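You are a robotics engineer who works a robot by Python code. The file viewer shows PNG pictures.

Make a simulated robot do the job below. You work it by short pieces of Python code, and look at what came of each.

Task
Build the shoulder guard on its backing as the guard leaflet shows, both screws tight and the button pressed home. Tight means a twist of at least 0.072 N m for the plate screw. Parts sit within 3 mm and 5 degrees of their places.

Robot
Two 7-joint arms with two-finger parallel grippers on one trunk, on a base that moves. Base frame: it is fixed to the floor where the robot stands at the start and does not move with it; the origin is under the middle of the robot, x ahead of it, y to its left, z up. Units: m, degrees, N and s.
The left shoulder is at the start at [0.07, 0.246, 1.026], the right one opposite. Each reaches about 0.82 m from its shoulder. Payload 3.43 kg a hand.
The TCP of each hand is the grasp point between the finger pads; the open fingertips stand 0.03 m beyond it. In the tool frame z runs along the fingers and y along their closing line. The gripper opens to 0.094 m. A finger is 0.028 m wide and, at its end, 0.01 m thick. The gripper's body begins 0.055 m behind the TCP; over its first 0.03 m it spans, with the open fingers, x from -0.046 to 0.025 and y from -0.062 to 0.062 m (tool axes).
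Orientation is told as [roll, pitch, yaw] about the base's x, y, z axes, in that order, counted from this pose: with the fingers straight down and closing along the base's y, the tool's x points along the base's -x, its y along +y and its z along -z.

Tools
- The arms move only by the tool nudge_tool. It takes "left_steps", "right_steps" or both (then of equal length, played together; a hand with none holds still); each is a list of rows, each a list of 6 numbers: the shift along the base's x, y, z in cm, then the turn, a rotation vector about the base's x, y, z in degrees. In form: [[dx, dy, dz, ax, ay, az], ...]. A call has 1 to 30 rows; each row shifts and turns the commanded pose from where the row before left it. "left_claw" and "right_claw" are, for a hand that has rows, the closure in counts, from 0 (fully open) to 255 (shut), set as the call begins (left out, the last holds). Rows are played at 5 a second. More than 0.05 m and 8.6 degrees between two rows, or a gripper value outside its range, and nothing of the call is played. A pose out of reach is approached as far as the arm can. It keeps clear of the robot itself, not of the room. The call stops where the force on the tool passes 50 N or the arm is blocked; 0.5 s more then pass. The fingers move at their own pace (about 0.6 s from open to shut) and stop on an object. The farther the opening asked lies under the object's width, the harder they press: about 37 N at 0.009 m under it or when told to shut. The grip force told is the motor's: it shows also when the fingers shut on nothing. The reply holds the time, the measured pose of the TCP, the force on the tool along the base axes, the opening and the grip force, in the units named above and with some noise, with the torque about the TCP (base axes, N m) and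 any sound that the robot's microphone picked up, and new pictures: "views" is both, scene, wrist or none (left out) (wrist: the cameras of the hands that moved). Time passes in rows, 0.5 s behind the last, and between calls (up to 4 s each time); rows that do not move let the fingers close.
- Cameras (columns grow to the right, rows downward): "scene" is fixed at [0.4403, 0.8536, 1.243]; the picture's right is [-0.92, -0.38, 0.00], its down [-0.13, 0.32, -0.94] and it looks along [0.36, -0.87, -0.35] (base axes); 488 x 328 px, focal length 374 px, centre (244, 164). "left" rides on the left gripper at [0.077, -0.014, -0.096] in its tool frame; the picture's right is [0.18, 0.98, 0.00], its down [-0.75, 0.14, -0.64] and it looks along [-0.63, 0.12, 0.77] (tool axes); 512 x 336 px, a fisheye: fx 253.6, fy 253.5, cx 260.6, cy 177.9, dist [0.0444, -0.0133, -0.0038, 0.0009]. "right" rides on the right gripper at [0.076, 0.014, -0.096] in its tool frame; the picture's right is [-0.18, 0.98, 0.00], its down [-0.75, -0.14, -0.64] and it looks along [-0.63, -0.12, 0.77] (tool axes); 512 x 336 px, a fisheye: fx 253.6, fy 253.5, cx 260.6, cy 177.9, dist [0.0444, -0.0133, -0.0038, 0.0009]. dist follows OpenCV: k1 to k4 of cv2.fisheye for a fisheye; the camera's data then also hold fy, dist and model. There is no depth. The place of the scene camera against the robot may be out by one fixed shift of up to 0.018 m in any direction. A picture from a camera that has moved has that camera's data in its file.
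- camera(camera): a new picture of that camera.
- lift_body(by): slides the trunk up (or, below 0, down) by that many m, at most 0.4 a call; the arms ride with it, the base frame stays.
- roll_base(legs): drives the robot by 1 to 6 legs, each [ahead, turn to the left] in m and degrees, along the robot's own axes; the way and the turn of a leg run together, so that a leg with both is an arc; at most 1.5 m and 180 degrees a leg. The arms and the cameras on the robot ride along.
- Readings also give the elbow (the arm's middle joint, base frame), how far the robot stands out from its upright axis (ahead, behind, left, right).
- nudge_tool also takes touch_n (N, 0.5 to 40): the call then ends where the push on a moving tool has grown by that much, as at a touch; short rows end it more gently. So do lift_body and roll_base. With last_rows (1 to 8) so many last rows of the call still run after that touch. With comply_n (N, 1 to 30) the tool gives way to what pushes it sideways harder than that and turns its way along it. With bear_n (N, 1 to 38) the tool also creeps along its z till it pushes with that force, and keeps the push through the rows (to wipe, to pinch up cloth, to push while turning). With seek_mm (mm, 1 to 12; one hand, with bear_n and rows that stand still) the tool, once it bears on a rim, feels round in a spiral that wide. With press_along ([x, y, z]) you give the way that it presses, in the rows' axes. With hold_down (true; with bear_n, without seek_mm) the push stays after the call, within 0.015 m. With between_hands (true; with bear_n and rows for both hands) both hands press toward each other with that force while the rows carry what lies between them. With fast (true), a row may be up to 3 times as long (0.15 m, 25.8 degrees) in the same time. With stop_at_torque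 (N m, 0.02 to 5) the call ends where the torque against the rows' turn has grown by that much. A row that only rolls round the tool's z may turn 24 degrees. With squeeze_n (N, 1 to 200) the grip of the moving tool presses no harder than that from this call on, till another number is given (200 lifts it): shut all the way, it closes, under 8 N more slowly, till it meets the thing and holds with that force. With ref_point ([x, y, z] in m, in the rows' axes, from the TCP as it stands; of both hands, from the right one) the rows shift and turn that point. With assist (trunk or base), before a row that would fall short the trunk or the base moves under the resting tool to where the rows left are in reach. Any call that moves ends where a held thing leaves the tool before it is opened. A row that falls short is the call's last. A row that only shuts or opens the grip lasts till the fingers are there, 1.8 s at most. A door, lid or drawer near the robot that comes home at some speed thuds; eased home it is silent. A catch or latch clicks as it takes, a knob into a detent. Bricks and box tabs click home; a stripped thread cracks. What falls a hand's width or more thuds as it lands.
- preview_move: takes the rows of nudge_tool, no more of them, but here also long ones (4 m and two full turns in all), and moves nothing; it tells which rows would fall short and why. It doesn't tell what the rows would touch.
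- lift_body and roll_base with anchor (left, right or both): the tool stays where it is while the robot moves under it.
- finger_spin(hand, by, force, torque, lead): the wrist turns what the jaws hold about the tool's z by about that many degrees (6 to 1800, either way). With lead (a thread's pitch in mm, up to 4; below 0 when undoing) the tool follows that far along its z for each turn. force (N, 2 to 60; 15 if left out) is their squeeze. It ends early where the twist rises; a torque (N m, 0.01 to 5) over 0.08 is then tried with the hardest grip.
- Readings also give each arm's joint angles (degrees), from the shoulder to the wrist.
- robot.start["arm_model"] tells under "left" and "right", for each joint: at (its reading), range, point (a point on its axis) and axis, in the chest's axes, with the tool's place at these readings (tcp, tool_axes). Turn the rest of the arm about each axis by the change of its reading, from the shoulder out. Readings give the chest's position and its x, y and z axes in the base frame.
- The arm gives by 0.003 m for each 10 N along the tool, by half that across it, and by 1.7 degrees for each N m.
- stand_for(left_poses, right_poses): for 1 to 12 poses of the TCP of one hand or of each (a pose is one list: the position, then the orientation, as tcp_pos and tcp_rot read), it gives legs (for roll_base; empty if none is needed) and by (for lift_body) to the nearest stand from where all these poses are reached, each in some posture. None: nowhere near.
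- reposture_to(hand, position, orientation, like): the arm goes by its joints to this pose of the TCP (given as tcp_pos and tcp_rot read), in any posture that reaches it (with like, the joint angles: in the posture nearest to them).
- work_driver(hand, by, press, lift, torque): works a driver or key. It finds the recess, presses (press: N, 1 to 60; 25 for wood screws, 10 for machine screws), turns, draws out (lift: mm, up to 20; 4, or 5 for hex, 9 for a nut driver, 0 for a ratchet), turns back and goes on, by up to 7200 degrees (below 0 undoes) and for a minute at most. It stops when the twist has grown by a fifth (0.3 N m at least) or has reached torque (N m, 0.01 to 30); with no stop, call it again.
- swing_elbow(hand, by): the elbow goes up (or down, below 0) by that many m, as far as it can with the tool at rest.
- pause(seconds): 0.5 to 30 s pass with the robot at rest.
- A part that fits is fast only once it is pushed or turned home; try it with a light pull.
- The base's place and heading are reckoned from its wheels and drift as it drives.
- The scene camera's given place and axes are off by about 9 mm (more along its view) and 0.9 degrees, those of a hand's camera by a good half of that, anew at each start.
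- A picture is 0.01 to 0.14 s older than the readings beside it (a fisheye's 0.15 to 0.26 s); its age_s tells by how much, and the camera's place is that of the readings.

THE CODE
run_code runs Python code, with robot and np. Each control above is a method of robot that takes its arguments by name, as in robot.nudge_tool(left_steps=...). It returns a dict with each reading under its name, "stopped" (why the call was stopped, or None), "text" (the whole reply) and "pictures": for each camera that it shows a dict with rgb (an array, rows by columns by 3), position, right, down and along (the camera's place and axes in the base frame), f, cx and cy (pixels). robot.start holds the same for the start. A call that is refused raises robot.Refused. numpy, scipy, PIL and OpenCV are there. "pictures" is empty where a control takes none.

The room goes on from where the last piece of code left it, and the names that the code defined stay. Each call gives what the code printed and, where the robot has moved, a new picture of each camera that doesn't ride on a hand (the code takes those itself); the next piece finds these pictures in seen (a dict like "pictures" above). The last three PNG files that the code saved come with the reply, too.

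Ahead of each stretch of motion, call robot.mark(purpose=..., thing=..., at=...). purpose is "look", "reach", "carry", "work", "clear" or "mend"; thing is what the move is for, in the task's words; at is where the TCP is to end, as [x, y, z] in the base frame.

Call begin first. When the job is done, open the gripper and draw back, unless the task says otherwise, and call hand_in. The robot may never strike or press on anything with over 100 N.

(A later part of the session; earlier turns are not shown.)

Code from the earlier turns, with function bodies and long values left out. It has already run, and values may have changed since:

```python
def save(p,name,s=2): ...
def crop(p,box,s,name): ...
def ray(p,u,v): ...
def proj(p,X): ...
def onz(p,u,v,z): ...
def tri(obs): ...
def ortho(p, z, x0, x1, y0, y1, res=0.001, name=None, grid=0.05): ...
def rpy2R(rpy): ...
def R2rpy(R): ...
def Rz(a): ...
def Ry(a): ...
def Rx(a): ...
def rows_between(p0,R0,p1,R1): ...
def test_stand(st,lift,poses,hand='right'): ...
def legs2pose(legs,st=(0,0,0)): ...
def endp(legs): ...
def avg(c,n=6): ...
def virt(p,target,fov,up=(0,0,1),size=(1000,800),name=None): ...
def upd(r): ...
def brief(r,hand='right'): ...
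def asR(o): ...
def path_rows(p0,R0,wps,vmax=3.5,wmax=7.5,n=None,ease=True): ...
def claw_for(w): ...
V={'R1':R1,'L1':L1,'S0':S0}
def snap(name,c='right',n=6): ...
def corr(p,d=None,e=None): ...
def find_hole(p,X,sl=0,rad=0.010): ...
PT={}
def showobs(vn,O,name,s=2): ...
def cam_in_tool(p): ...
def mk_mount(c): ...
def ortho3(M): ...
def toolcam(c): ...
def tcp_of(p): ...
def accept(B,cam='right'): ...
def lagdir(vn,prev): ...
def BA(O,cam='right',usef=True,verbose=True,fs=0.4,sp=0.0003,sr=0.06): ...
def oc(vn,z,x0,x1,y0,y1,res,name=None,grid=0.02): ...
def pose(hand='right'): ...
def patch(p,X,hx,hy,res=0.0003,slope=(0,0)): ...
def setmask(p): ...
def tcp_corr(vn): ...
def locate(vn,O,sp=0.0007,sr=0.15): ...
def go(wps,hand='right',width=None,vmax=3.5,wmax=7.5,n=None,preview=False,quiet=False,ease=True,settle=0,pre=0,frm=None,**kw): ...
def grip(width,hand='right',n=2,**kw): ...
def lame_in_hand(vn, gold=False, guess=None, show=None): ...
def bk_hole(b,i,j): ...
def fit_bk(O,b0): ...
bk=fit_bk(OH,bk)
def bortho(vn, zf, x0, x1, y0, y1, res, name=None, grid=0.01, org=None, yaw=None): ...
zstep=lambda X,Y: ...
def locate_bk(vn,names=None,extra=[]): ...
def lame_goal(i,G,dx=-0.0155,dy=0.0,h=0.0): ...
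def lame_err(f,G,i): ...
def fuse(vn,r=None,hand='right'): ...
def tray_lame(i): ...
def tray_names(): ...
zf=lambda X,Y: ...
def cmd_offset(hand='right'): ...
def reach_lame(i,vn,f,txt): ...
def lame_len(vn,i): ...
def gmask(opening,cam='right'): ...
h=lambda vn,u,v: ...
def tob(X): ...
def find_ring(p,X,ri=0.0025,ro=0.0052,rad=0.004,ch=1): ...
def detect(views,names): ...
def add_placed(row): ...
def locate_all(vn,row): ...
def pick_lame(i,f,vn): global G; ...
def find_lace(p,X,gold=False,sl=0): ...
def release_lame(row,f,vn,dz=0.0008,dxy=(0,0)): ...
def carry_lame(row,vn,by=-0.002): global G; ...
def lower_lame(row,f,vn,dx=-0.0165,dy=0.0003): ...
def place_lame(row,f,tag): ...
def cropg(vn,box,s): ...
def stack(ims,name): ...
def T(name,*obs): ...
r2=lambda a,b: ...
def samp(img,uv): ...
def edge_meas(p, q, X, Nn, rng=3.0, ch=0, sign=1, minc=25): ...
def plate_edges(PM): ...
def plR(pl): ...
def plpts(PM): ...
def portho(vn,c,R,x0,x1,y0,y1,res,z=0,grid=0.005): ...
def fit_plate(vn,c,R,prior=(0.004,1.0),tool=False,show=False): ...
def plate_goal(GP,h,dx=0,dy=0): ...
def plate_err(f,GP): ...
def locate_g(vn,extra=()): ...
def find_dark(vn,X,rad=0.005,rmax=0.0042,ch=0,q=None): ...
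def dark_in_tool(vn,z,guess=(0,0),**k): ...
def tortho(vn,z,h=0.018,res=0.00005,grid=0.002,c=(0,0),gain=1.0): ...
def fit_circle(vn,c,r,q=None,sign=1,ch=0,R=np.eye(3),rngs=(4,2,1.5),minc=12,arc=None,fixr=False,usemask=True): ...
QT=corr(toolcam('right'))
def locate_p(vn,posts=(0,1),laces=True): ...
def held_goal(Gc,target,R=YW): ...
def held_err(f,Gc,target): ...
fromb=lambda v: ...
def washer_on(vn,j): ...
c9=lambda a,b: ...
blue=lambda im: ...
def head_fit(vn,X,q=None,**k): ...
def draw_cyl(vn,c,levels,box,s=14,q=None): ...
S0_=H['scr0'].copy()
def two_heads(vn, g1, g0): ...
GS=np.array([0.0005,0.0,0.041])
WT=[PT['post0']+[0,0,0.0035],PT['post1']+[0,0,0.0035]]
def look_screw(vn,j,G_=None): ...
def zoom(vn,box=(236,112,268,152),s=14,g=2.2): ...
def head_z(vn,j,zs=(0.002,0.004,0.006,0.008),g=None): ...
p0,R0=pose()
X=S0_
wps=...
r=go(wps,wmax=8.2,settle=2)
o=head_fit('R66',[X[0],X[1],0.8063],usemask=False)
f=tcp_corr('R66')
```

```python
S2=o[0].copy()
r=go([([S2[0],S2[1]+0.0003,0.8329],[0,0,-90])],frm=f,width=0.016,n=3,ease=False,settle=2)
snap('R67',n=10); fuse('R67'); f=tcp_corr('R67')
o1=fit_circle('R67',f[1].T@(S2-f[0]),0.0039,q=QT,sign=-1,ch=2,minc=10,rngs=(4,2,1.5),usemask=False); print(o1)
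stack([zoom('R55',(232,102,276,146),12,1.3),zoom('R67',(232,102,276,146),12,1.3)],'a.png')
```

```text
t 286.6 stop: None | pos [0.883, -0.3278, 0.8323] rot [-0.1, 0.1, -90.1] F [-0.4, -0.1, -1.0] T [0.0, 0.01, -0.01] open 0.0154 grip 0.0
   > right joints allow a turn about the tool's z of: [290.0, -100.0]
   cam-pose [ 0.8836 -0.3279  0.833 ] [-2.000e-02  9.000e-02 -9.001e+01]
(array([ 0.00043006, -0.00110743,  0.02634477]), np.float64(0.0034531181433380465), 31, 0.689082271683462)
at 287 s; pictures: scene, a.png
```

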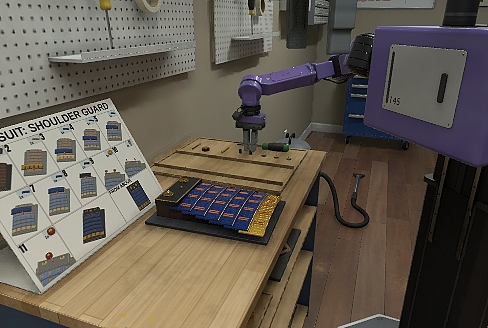

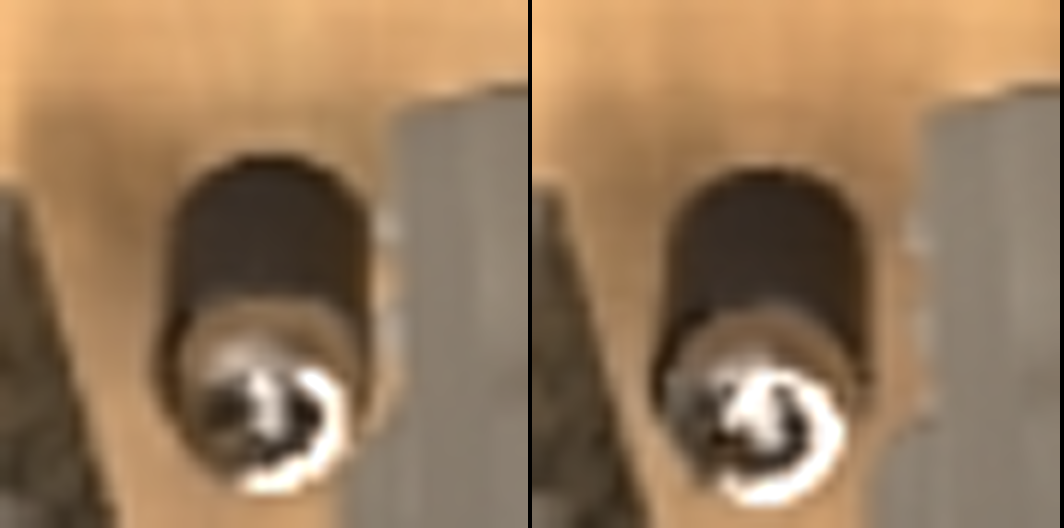

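```python
r=upd(robot.nudge_tool(right_steps=[[-0.11,0,0,0,0,0],[0]*6,[0]*6],right_claw=255,squeeze_n=20)); brief(r)
assert 0.0068<r['right_opening']<0.0086
robot.mark(purpose='carry',thing='second screw',at=[float(v) for v in held_goal(GS,PT['post1'])[0]])
r=upd(robot.nudge_tool(right_steps=[[0,0,0.4,0,0,0],[0,0,0.7,0,0,0],[0,0,0.9,0,0,0],[0,0.1,1.0,0,0,0],[0,0.3,0.5,0,0,0]])); brief(r)
snap('R68',n=16); fuse('R68')
stack([zoom('R57',g=1.6),zoom('R68',g=1.6)],'a.png')
```

```text
t 287.5 stop: None | pos [0.8818, -0.3285, 0.8334] rot [-0.1, 0.1, -90.1] F [0.4, -0.2, 0.8] T [0.0, 0.01, 0.01] open 0.0081 grip 26.8
   > right joints allow a turn about the tool's z of: [290.0, -100.0]
t 288.9 stop: None | pos [0.8825, -0.3245, 0.868] rot [-0.1, 0.1, -90.1] F [0.3, -0.8, 0.1] T [0.01, 0.0, 0.0] open 0.0081 grip 26.7
   > right joints allow a turn about the tool's z of: [310.0, -90.0]
at 289 s; pictures: scene, a.png
```

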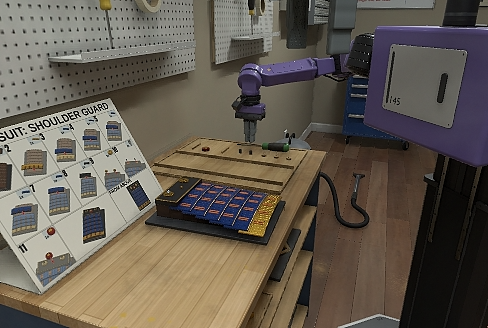

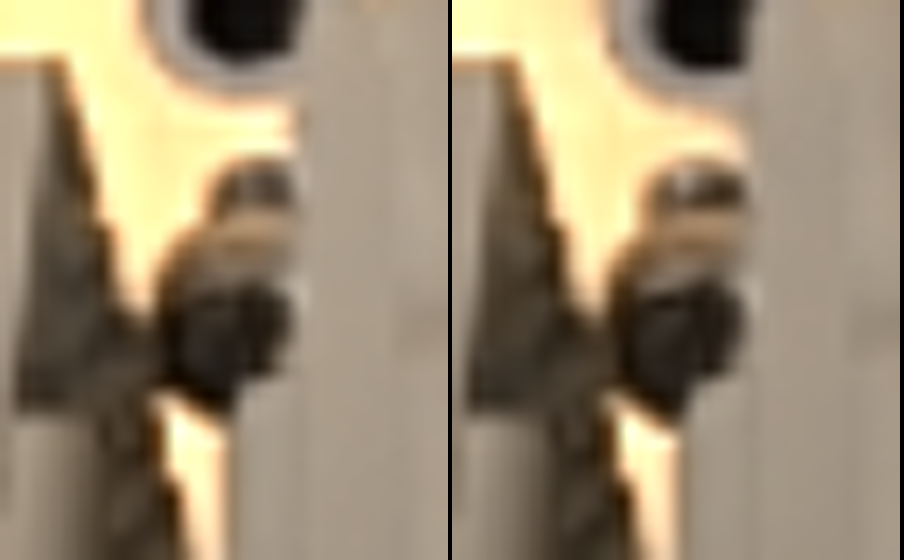

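```python
GS=np.array([0.0003,-0.0003,0.041])
g,Rg=held_goal(GS,WT[1]+[0,-0.002,0.006])
r=go([([0.895,-0.22,0.90],[0,0,-89]),(g+[-0.003,-0.04,0.02],Rg),(g,Rg)],settle=2)
f,d=look_screw('R69',1); save(V['R69'],'b.png')
o=fit_circle('R69',PT['stud'],0.0019,sign=-1,minc=5,rngs=(3,2,1.5)); print('stud',tob(o[0]))
```

```text
t 292.1 stop: None | pos [0.9251, 0.0676, 0.8894] rot [-0.1, -0.3, -86.3] F [-0.2, 0.1, -0.2] T [0.0, -0.01, -0.01] open 0.0081 grip 26.5
   > right joints allow a turn about the tool's z of: [220.0, -120.0]
   cam-pose [0.9253 0.0669 0.8903] [-7.000e-02 -1.700e-01 -8.625e+01]
locate R69 e [ 0.36  3.2  -0.71] [-0.09  0.19 -0.02] edges [16, 19] pts [] 15 rms 0.48
held vs target mm [-1.83 -0.8   6.04] rpy [ -0.26  -0.25 -86.26]
stud [197.73   0.6   30.9 ]
at 292 s; pictures: scene, a.png, b.png
```

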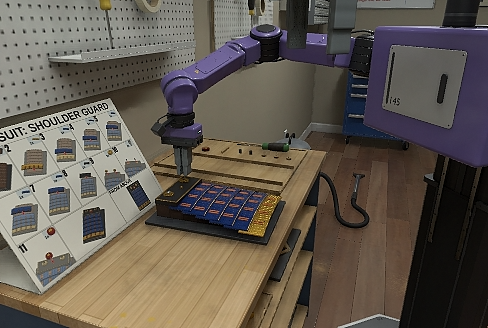

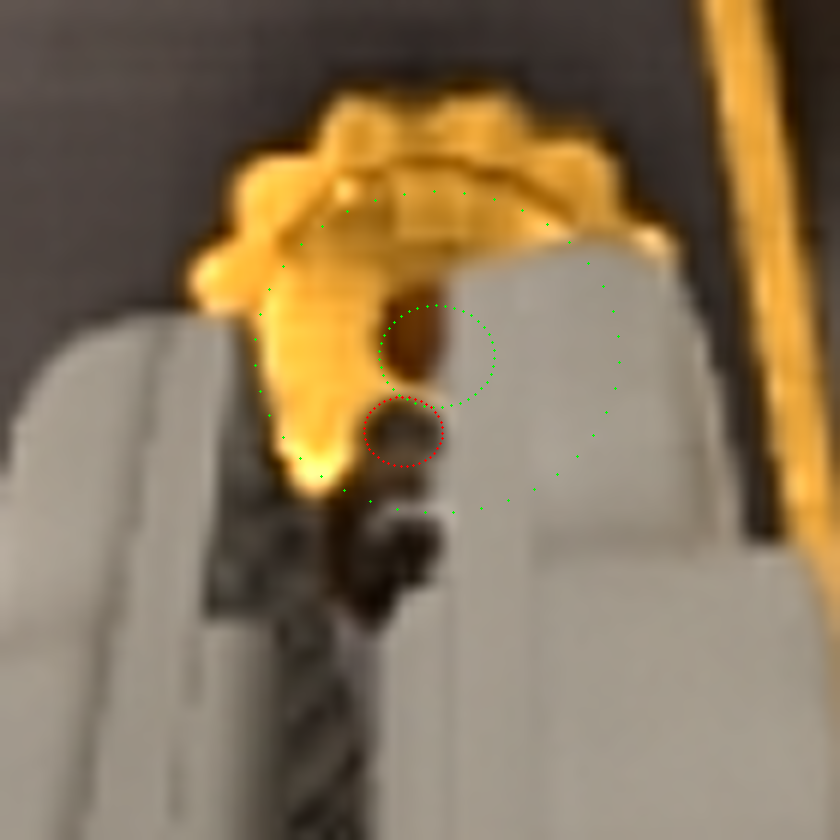

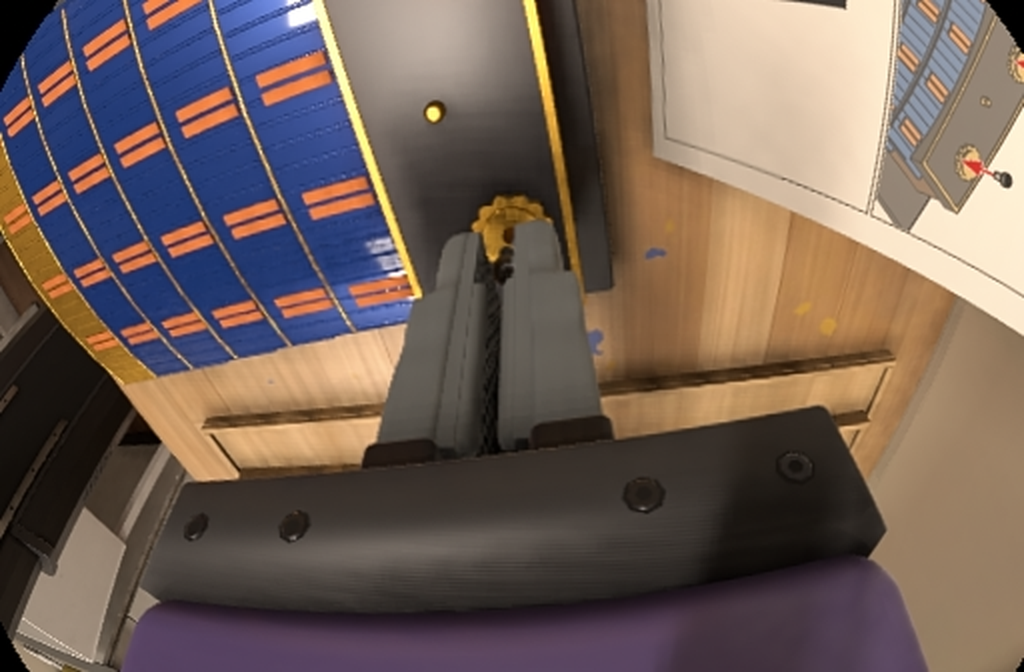

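```python
Rb=Rz(bk[3])
r=go([held_goal(GS,WT[1]+Rb@[0.0001,0.0009,0.002])],frm=f,n=2,ease=False,settle=2)
f,d=look_screw('R70',1)
o=fit_circle('R70',PT['stud'],0.0019,sign=-1,minc=5,rngs=(3,2,1.5)); print('stud',tob(o[0]))
o=fit_circle('R70',WT[1]+Rb@[0,0.001,0],0.0095,sign=-1,minc=5,rngs=(3,2,1.5),arc=(50,130),fixr=True); print('washer disc',tob(o[0])-tob(WT[1]),o[1:])
```

```text
t 293.0 stop: None | pos [0.9277, 0.0697, 0.8862] rot [0.4, -0.1, -86.3] F [-0.8, 0.3, -0.3] T [0.0, -0.05, -0.01] open 0.0081 grip 27.1
   > right joints allow a turn about the tool's z of: [220.0, -120.0]
   cam-pose [0.9288 0.0694 0.884 ] [ 3.600e-01 -7.000e-02 -8.626e+01]
locate R70 e [-0.51  2.36  1.49] [ 0.02  0.1  -0.02] edges [14, 20] pts [] 14 rms 0.42
held vs target mm [1.41 0.93 1.74] rpy [ 2.600e-01 -4.000e-02 -8.628e+01]
stud [197.76   0.75  30.9 ]
Traceback (most recent call last):
  File "code97", line 6, in <module>
    o=fit_circle('R70',WT[1]+Rb@[0,0.001,0],0.0095,sign=-1,minc=5,rngs=(3,2,1.5),arc=(50,130),fixr=True); print('washer disc',tob(o[0])-tob(WT[1]),o[1:])
                                                                                                                                  ~^^^
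TypeError: 'NoneType' object is not subscriptable
at 293 s; pictures: scene, a.png
```

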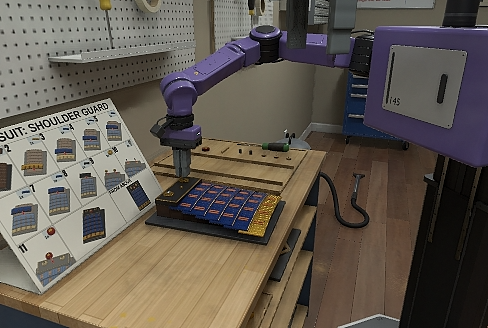

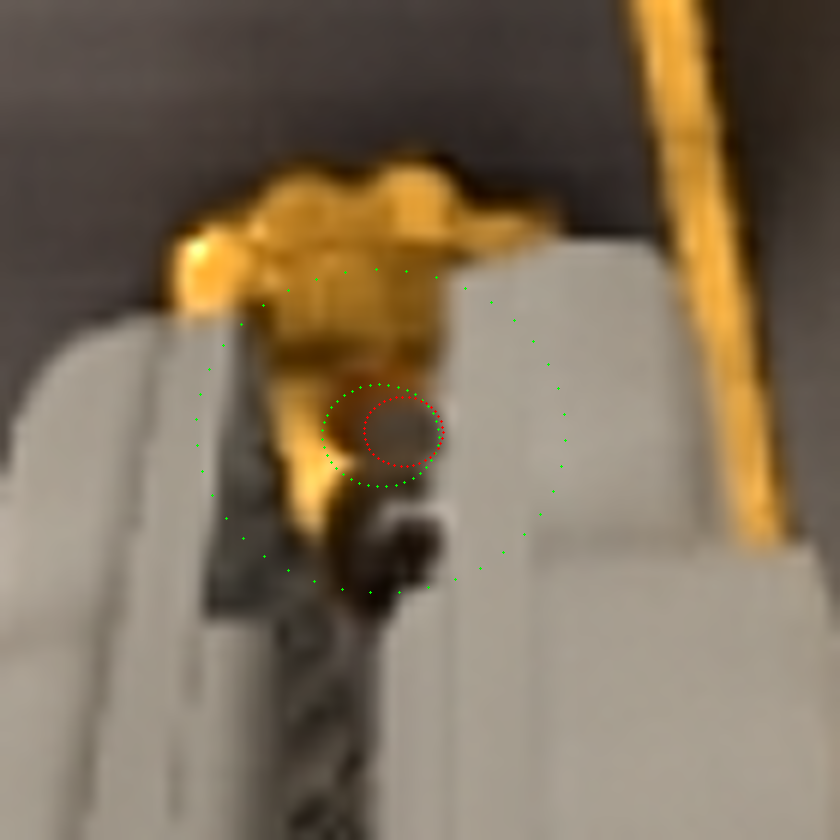

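```python
def shift(v,settle=2,hand='right',**kw):
    r=upd(robot.nudge_tool(**{hand+'_steps':[[float(x)*100 for x in v]+[0,0,0]]+[[0]*6]*settle},**kw)); brief(r,hand); return r
shift(Rb@[-0.0012,0.0001,-0.0007])
f,d=look_screw('R71',1)
```

```text
t 293.7 stop: None | pos [0.9259, 0.0706, 0.8854] rot [0.4, -0.1, -86.3] F [0.3, -0.9, -0.3] T [0.05, -0.02, -0.01] open 0.0081 grip 27.0
   > right joints allow a turn about the tool's z of: [220.0, -120.0]
locate R71 e [0.77 2.24 0.15] [ 0.03  0.08 -0.  ] edges [13, 19] pts [] 14 rms 0.39
held vs target mm [0.34 1.67 1.39] rpy [ 3.000e-01 -5.000e-02 -8.626e+01]
at 294 s; pictures: scene, a.png
```

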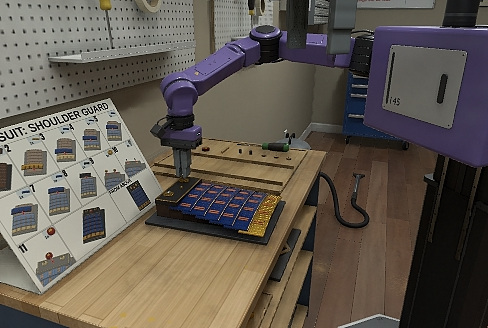

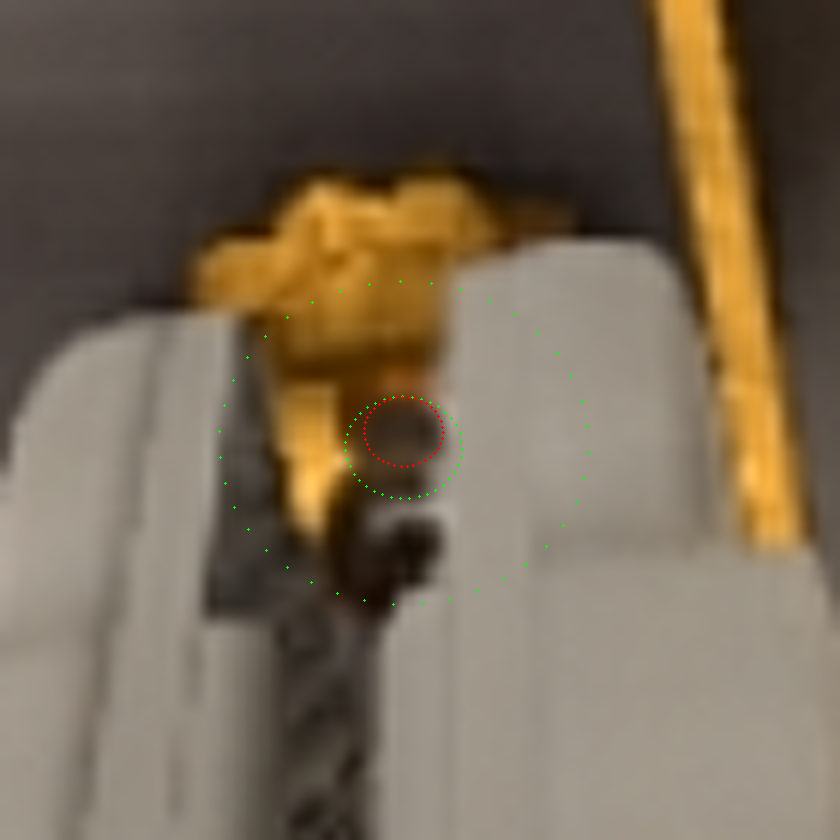

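```python
rows=[list(Rb@[-0.01,-0.01,-0.15])+[0,0,0],list(Rb@[-0.01,-0.03,-0.12])+[0,0,0],list(Rb@[0,-0.06,-0.10])+[0,0,0],[0,0,-0.15,0,0,0],[0,0,-0.15,0,0,0],[0,0,-0.15,0,0,0],[0,0,-0.06,0,0,0],[0]*6,[0]*6]
r=upd(robot.nudge_tool(right_steps=[[float(v) for v in x] for x in rows],touch_n=4)); brief(r)
f,d=look_screw('R72',1); stack([zoom('R69'),zoom('R72')],'b.png')
```

```text
t 295.8 stop: stopped in row 8 (right hand): the force on the tool changed by as much as was asked; the commanded pose now lies on the row's line, as far along as the tool got | pos [0.9263, 0.0699, 0.8787] rot [0.4, -0.1, -86.4] F [-2.6, -1.8, 2.7] T [-0.02, 0.06, -0.01] open 0.0081 grip 26.9
   > right joints allow a turn about the tool's z of: [220.0, -120.0]
   > stopped in row 8 (right hand): the force on the tool changed by as much as was asked; the commanded pose now lies on the row's line, as far along as the tool got
locate R72 e [ 1.05  2.35 -0.94] [0.08 0.1  0.02] edges [15, 19] pts [] 14 rms 0.45
held vs target mm [-0.3   1.36 -5.39] rpy [  0.21  -0.11 -86.27]
at 296 s; pictures: scene, a.png, b.png
```

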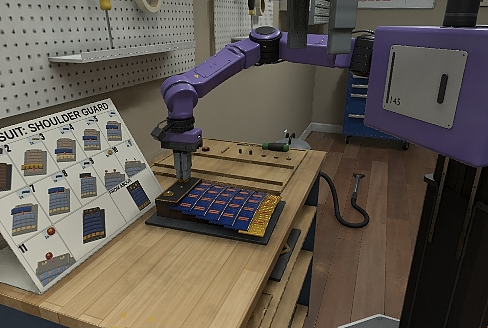

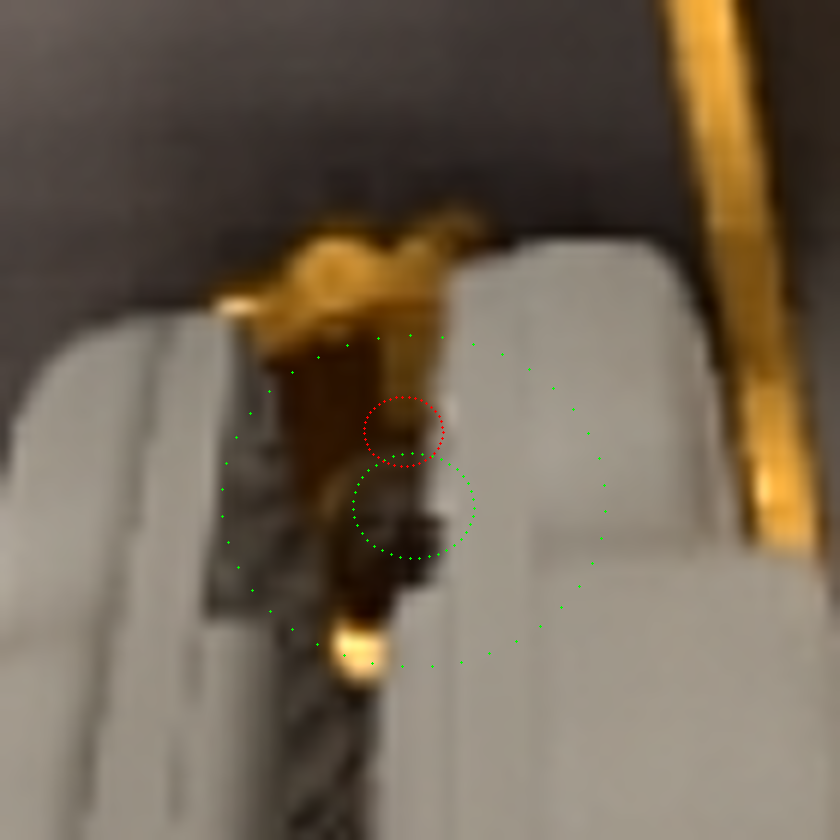

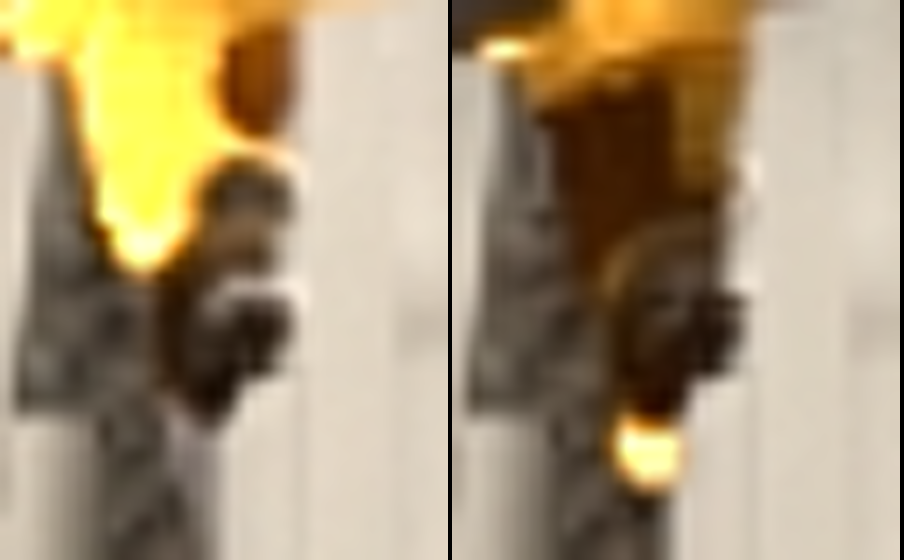

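```python
robot.mark(purpose='work',thing='second screw',at=[0.926,0.0695,0.8745])
shift([-0.0003,-0.0003,-0.0003],settle=0)
r=upd(robot.finger_spin(hand='right',by=480,force=15,lead=0.7)); brief(r); print(r['right_joint angles'])
def after_spin(vn,j,g):
    snap(vn,n=10); fuse(vn); save(V[vn],'a.png'); crop(V[vn],(200,90,310,180),10,'b.png'); V[vn]['e'][:3]=[0.001,0.003,-0.001]
    f=locate_p(vn,posts=(),laces=False); print('fingertip',tob(f[0]+f[1]@[0,0,0.03]),'post',tob(PT['post%d'%j]),R2rpy(f[1]).round(2))
    return f
f=after_spin('R73',1,0.006)
try: head_z('R73',1)
except Exception as e: print(e)
```

```text
t 296.4 stop: None | pos [0.9262, 0.0699, 0.8787] rot [0.4, 0.0, -86.4] F [-0.6, -0.8, 3.0] T [-0.03, 0.02, 0.0] open 0.0081 grip 26.6
   > right joints allow a turn about the tool's z of: [220.0, -120.0]
t 321.9 stop: None | pos [0.9272, 0.0693, 0.8768] rot [-0.1, 0.1, 153.6] F [1.0, -0.5, 0.0] T [0.04, -0.02, -0.03] open 0.0148 grip 0.0
   > fingers rolled: 480.0
   > strokes: 4
[99.1, 45.5, 62.7, 79.5, 76.3, 84.0, 74.9]
locate R73 e [ 0.09  3.5  -0.86] [-0.2   0.06 -0.01] edges [25, 7, 5, 10] pts [] 0 rms 0.46
fingertip [211.36 -42.69  34.21] post [211.2  -43.35  27.1 ] [1.1000e-01 1.2000e-01 1.5355e+02]
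(array([0.92658499, 0.07140693, 0.84874594]), np.float64(0.003860368388050577), 36, 0.2426038082784651)
head top above assumed washer top mm 6.49 side offset [0.17 0.21]
at 322 s; pictures: scene, a.png, b.png
```

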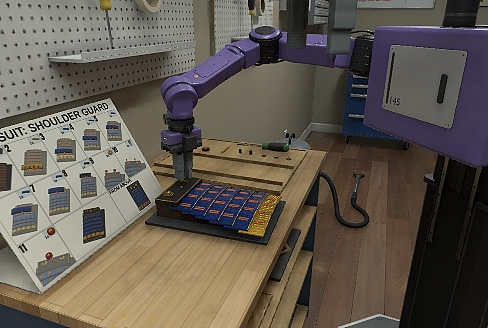

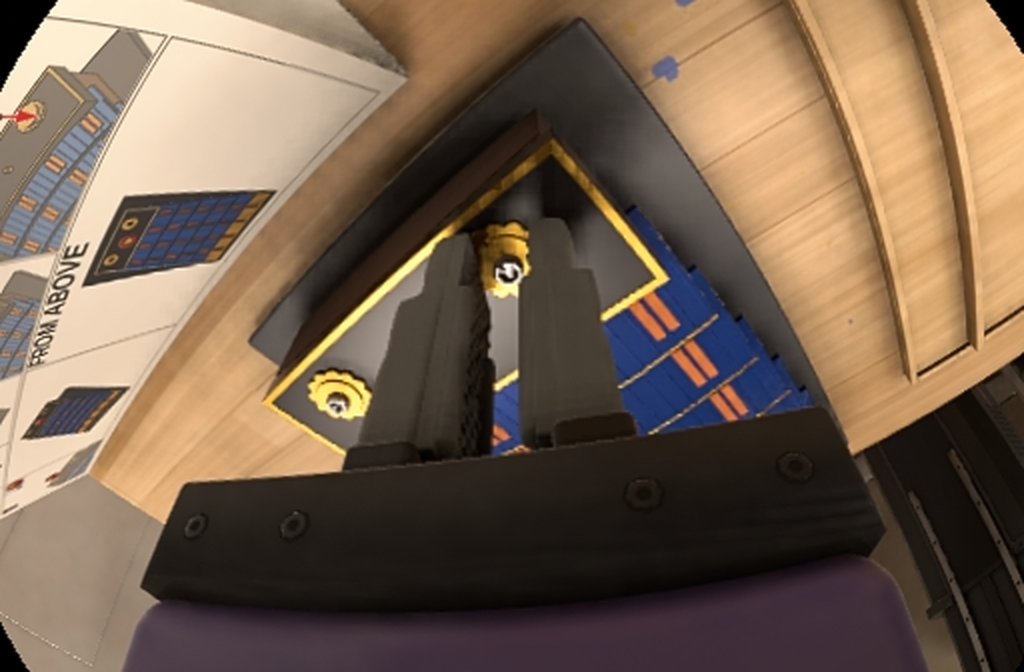

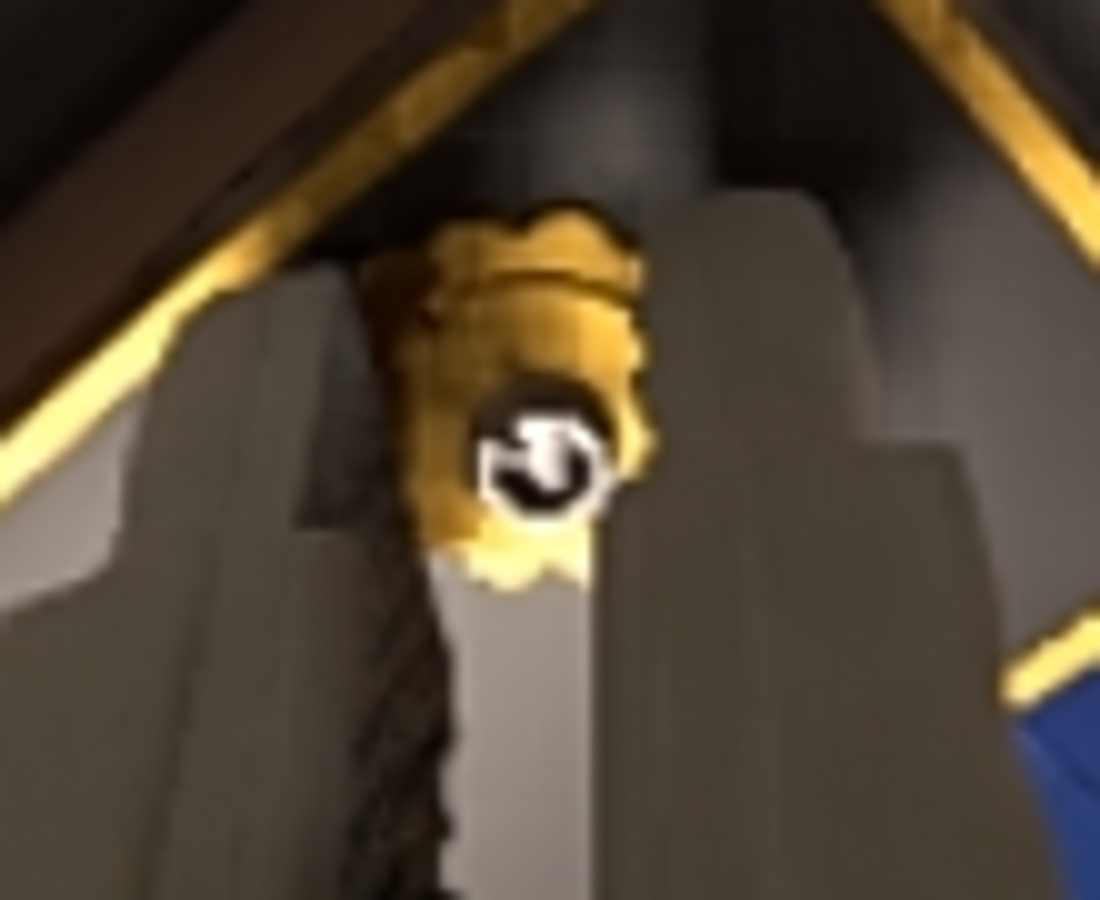

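```python
r=upd(robot.finger_spin(hand='right',by=1060,force=15,lead=0.7)); brief(r); print(r['right_joint angles'])
f=after_spin('R74',1,0.004)
try: head_z('R74',1,g=0.004)
except Exception as e: print(e)
stack([cropg('R73',(148,178,192,216),18)],'c.png')
try: head_z('R73',0,g=0.003)
except Exception as e: print(e)
```

```text
t 383.5 stop: None | pos [0.9269, 0.07, 0.8739] rot [-0.1, 0.2, 172.7] F [0.4, -0.4, -0.2] T [-0.01, 0.01, -0.01] open 0.0154 grip 0.2
   > fingers rolled: 1060.0
   > strokes: 7
[103.7, 43.3, 54.9, 79.4, 82.9, 79.3, 56.8]
locate R74 e [ 0.02  3.51 -2.69] [-0.12  0.15  0.01] edges [29, 10, 10, 10] pts [] 0 rms 0.54
fingertip [211.29 -42.93  31.26] post [211.2  -43.35  27.1 ] [1.0000e-02 8.0000e-02 1.7265e+02]
(array([0.92653505, 0.07120369, 0.84674594]), np.float64(0.0036613412876017313), 34, 0.4004499867609794)
head top above assumed washer top mm 4.28 side offset [0.05 0.13]
(array([0.92062307, 0.15864453, 0.84574594]), np.float64(0.004305914354492056), 35, 0.4980223769543686)
head top above assumed washer top mm 3.91 side offset [0.14 0.07]
at 384 s; pictures: scene, a.png, b.png, c.png
```

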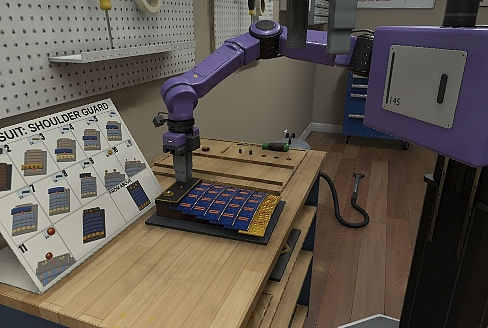

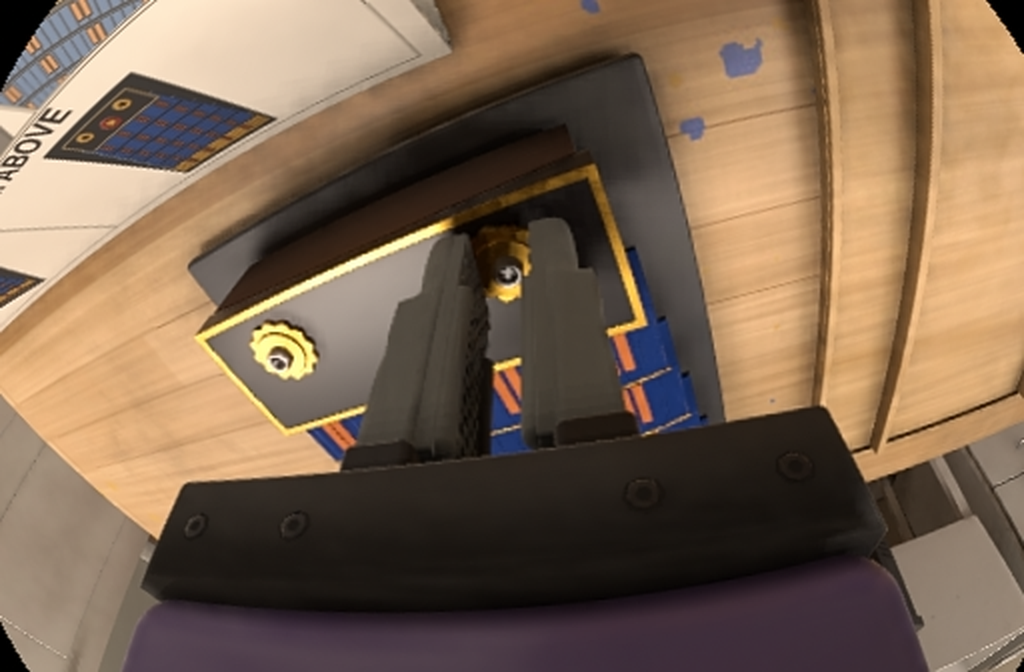

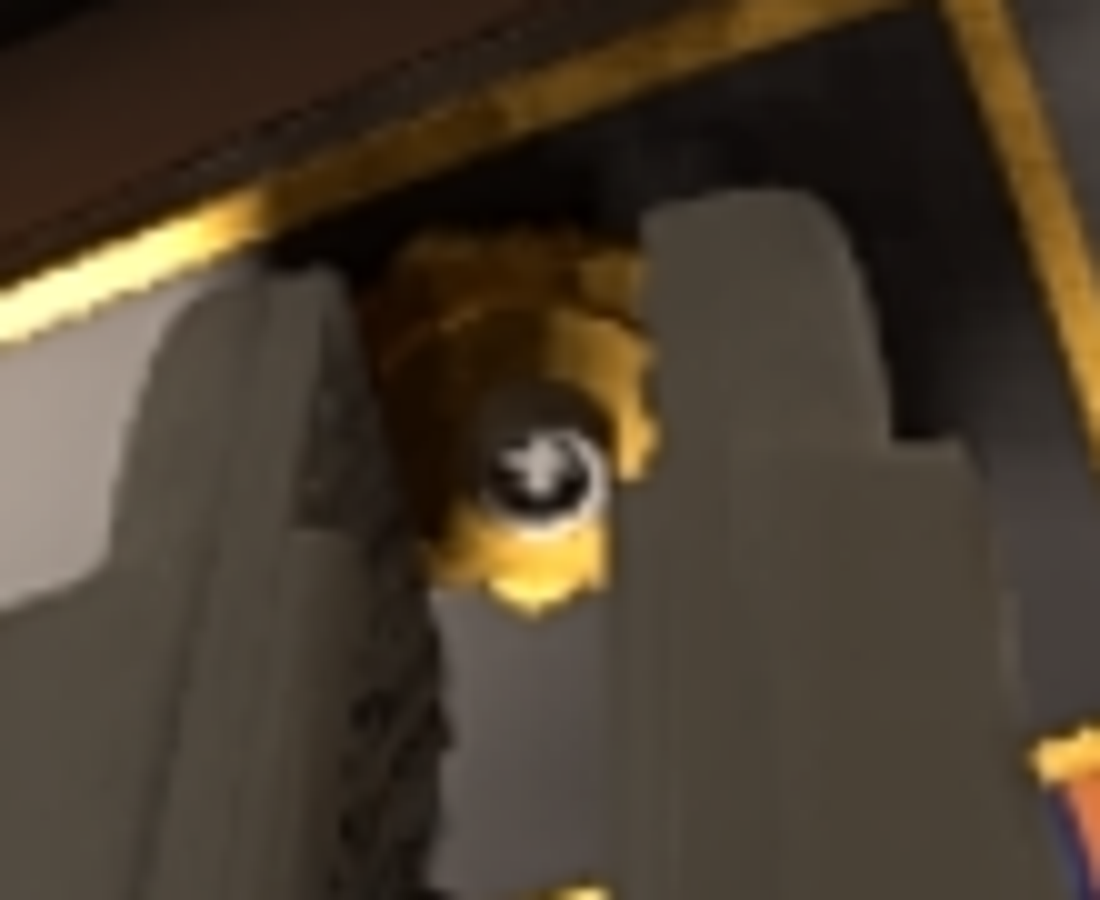

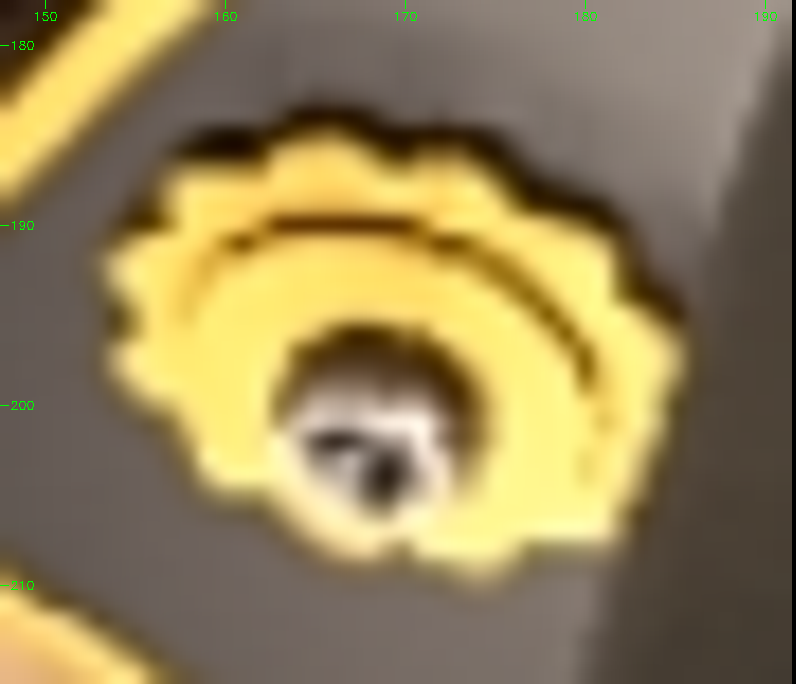

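```python
back=[[0,0,0,0,0,a] for a in [12]+[22]*8+[12]]
print(robot.preview_move(right_steps=back+[[0,0,0,0,0,-14]]*20)['text'])
r=upd(robot.nudge_tool(right_steps=back,squeeze_n=200)); brief(r)
r=upd(robot.nudge_tool(right_steps=[[0]*6],right_claw=255)); brief(r)
assert 0.0065<r['right_opening']<0.0086
r=upd(robot.nudge_tool(right_steps=[[0,0,0,0,0,-8]]+[[0,0,0,0,0,-14]]*21,stop_at_torque=0.12)); brief(r)
```

```text
every row is in reach
t 386.0 stop: None | pos [0.9269, 0.0699, 0.8734] rot [0.3, 0.3, 13.1] F [-0.2, -1.3, -0.4] T [0.02, 0.0, 0.01] open 0.0154 grip 0.0
   > right joints allow a turn about the tool's z of: [320.0, -20.0]
t 386.5 stop: None | pos [0.9269, 0.07, 0.8734] rot [0.3, 0.3, 13.2] F [0.0, 0.3, 0.8] T [0.02, 0.0, 0.01] open 0.0076 grip 36.3
   > right joints allow a turn about the tool's z of: [320.0, -20.0]
t 389.6 stop: stopped in row 8 (right hand): the torque grew by the amount asked; the commanded pose is now the measured one | pos [0.9268, 0.0696, 0.8741] rot [-0.2, 0.5, -71.9] F [-0.1, -0.7, -0.3] T [-0.01, -0.03, -0.03] open 0.0074 grip 36.9
   > right joints allow a turn about the tool's z of: [230.0, -110.0]
   > stopped in row 8 (right hand): the torque grew by the amount asked; the commanded pose is now the measured one
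at 390 s; pictures: scene
```

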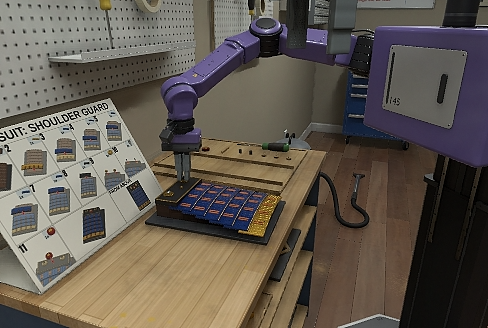

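```python
y0=r['right_tcp_rot'][2]
r=upd(robot.nudge_tool(right_steps=[[0,0,0,0,0,-4]]*14,stop_at_torque=0.10)); brief(r); print('turned',y0-r['right_tcp_rot'][2])
```

```text
t 390.4 stop: stopped in row 3 (right hand): the torque grew by the amount asked; the commanded pose is now the measured one | pos [0.9268, 0.0697, 0.8741] rot [-0.2, 0.4, -73.5] F [0.8, -0.1, 0.6] T [-0.03, 0.01, 0.01] open 0.0075 grip 36.7
   > right joints allow a turn about the tool's z of: [230.0, -110.0]
   > stopped in row 3 (right hand): the torque grew by the amount asked; the commanded pose is now the measured one
turned 1.5999999999999943
at 390 s; pictures: scene
```

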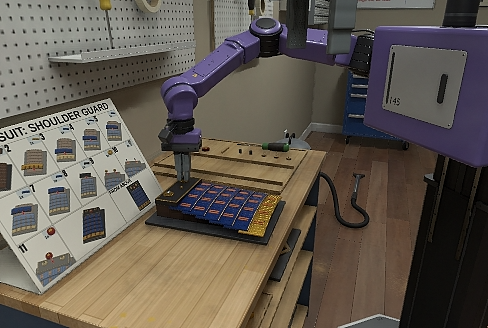

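```python
stack([cropg('R63',(128,180,192,232),11),cropg('R62',(138,192,192,232),11)],'a.png')
stack([cropg('R30d',(474,20,512,90),12),cropg('R38',(415,88,460,160),12)],'b.png')
ims=[]
for vn in ('R40','R41'):
    ims.append(portho(vn,np.array([1.0515,-0.308,0.80]),np.eye(3),-0.02,0.02,-0.02,0.02,0.00007,grid=0.004))
stack(ims,'c.png')
```

```text
at 390 s; pictures: a.png, b.png, c.png
```

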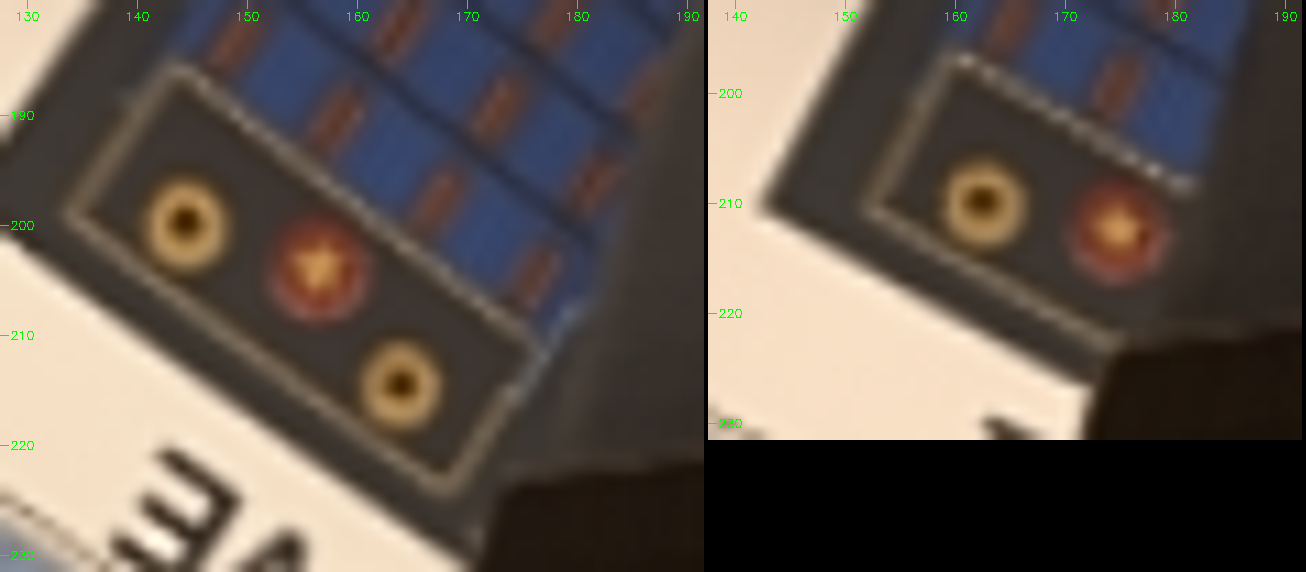

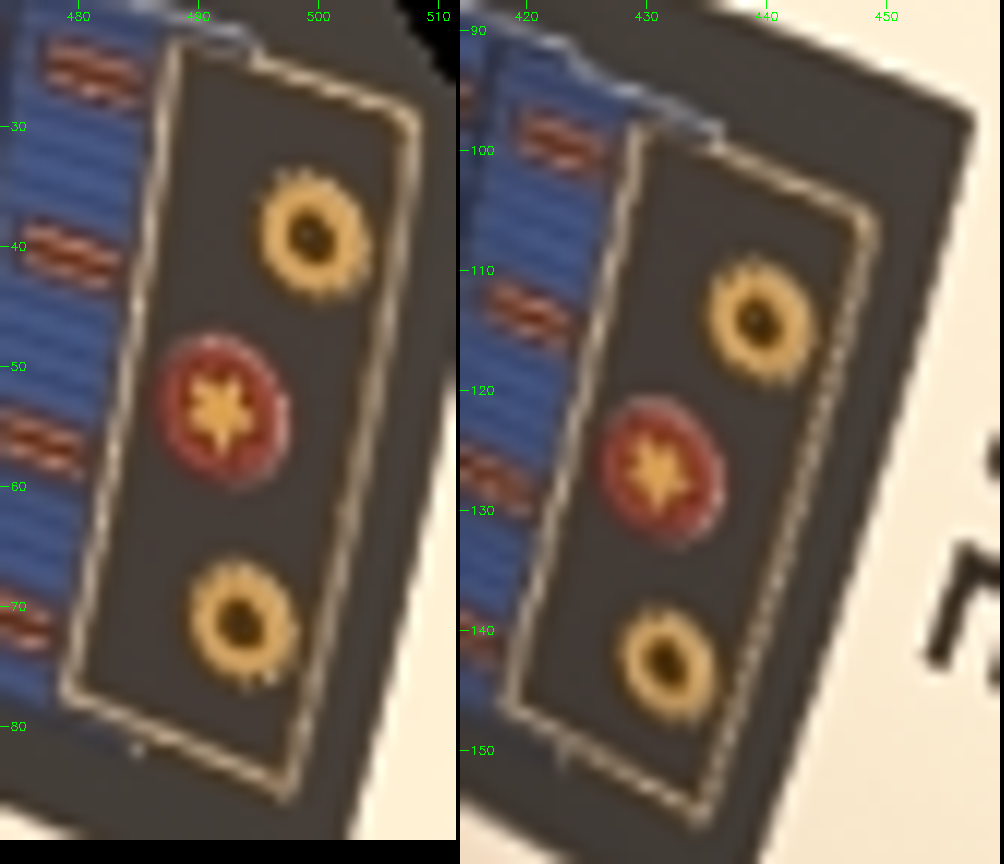

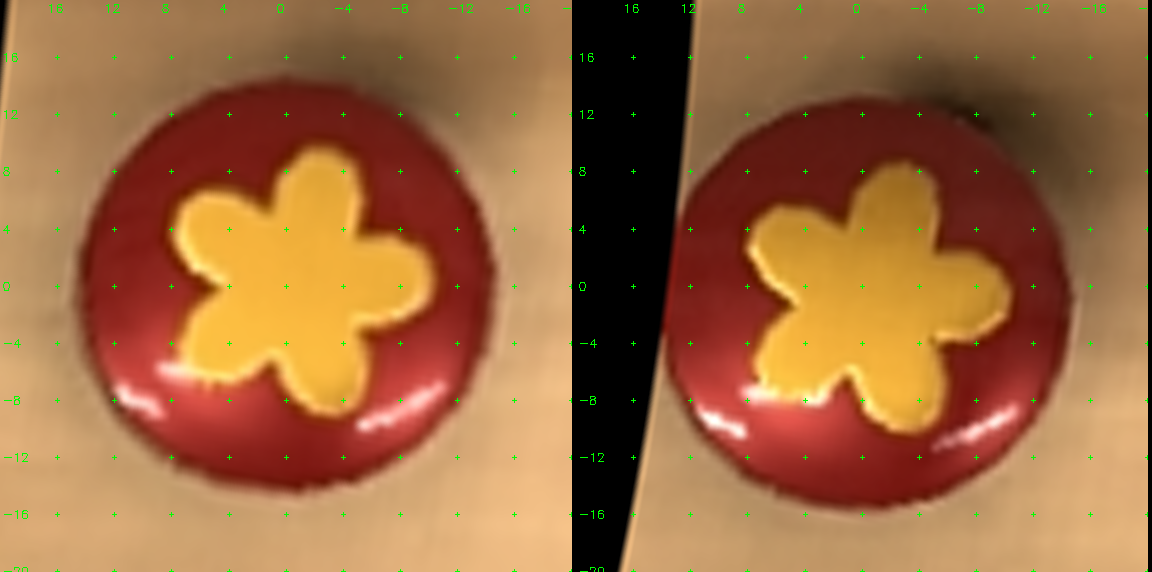

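```python
robot.mark(purpose='clear',thing='second screw',at=[0.927,0.068,0.89])
r=upd(robot.nudge_tool(right_steps=[[0]*6],right_claw=claw_for(0.02))); brief(r)
robot.mark(purpose='reach',thing='button',at=[1.0515,-0.308,0.821])
p0,R0=pose()
r=go([(p0+[0.0,-0.002,0.016],R0),([0.975,-0.09,0.90],[0,0,-81]),([1.045,-0.285,0.865],[0,0,-88.5]),([1.051,-0.308,0.843],[0,0,-88.8])],width=0.040,settle=2)
snap('R75',n=12); fuse('R75'); save(V['R75'],'a.png')
stack([cropg('R75',(220,90,290,165),9),cropg('R66',(455,40,505,95),12)],'b.png')
stack([cropg('R28',(413,188,453,228),16),cropg('R25',(462,177,502,217),16)],'c.png')
```

```text
t 390.9 stop: None | pos [0.927, 0.0697, 0.8739] rot [-0.2, 0.4, -73.5] F [1.3, 0.7, -0.5] T [-0.02, 0.02, -0.05] open 0.0193 grip 0.0
   > right joints allow a turn about the tool's z of: [230.0, -110.0]
t 394.2 stop: None | pos [1.0493, -0.3099, 0.8412] rot [-0.1, -0.1, -88.7] F [-0.1, 0.5, -0.1] T [-0.01, -0.04, 0.02] open 0.0404 grip 0.1
   > right joints allow a turn about the tool's z of: [260.0, -80.0]
   cam-pose [ 1.0482 -0.3086  0.8415] [-9.000e-02 -7.000e-02 -8.878e+01]
at 394 s; pictures: scene, a.png, b.png, c.png
```

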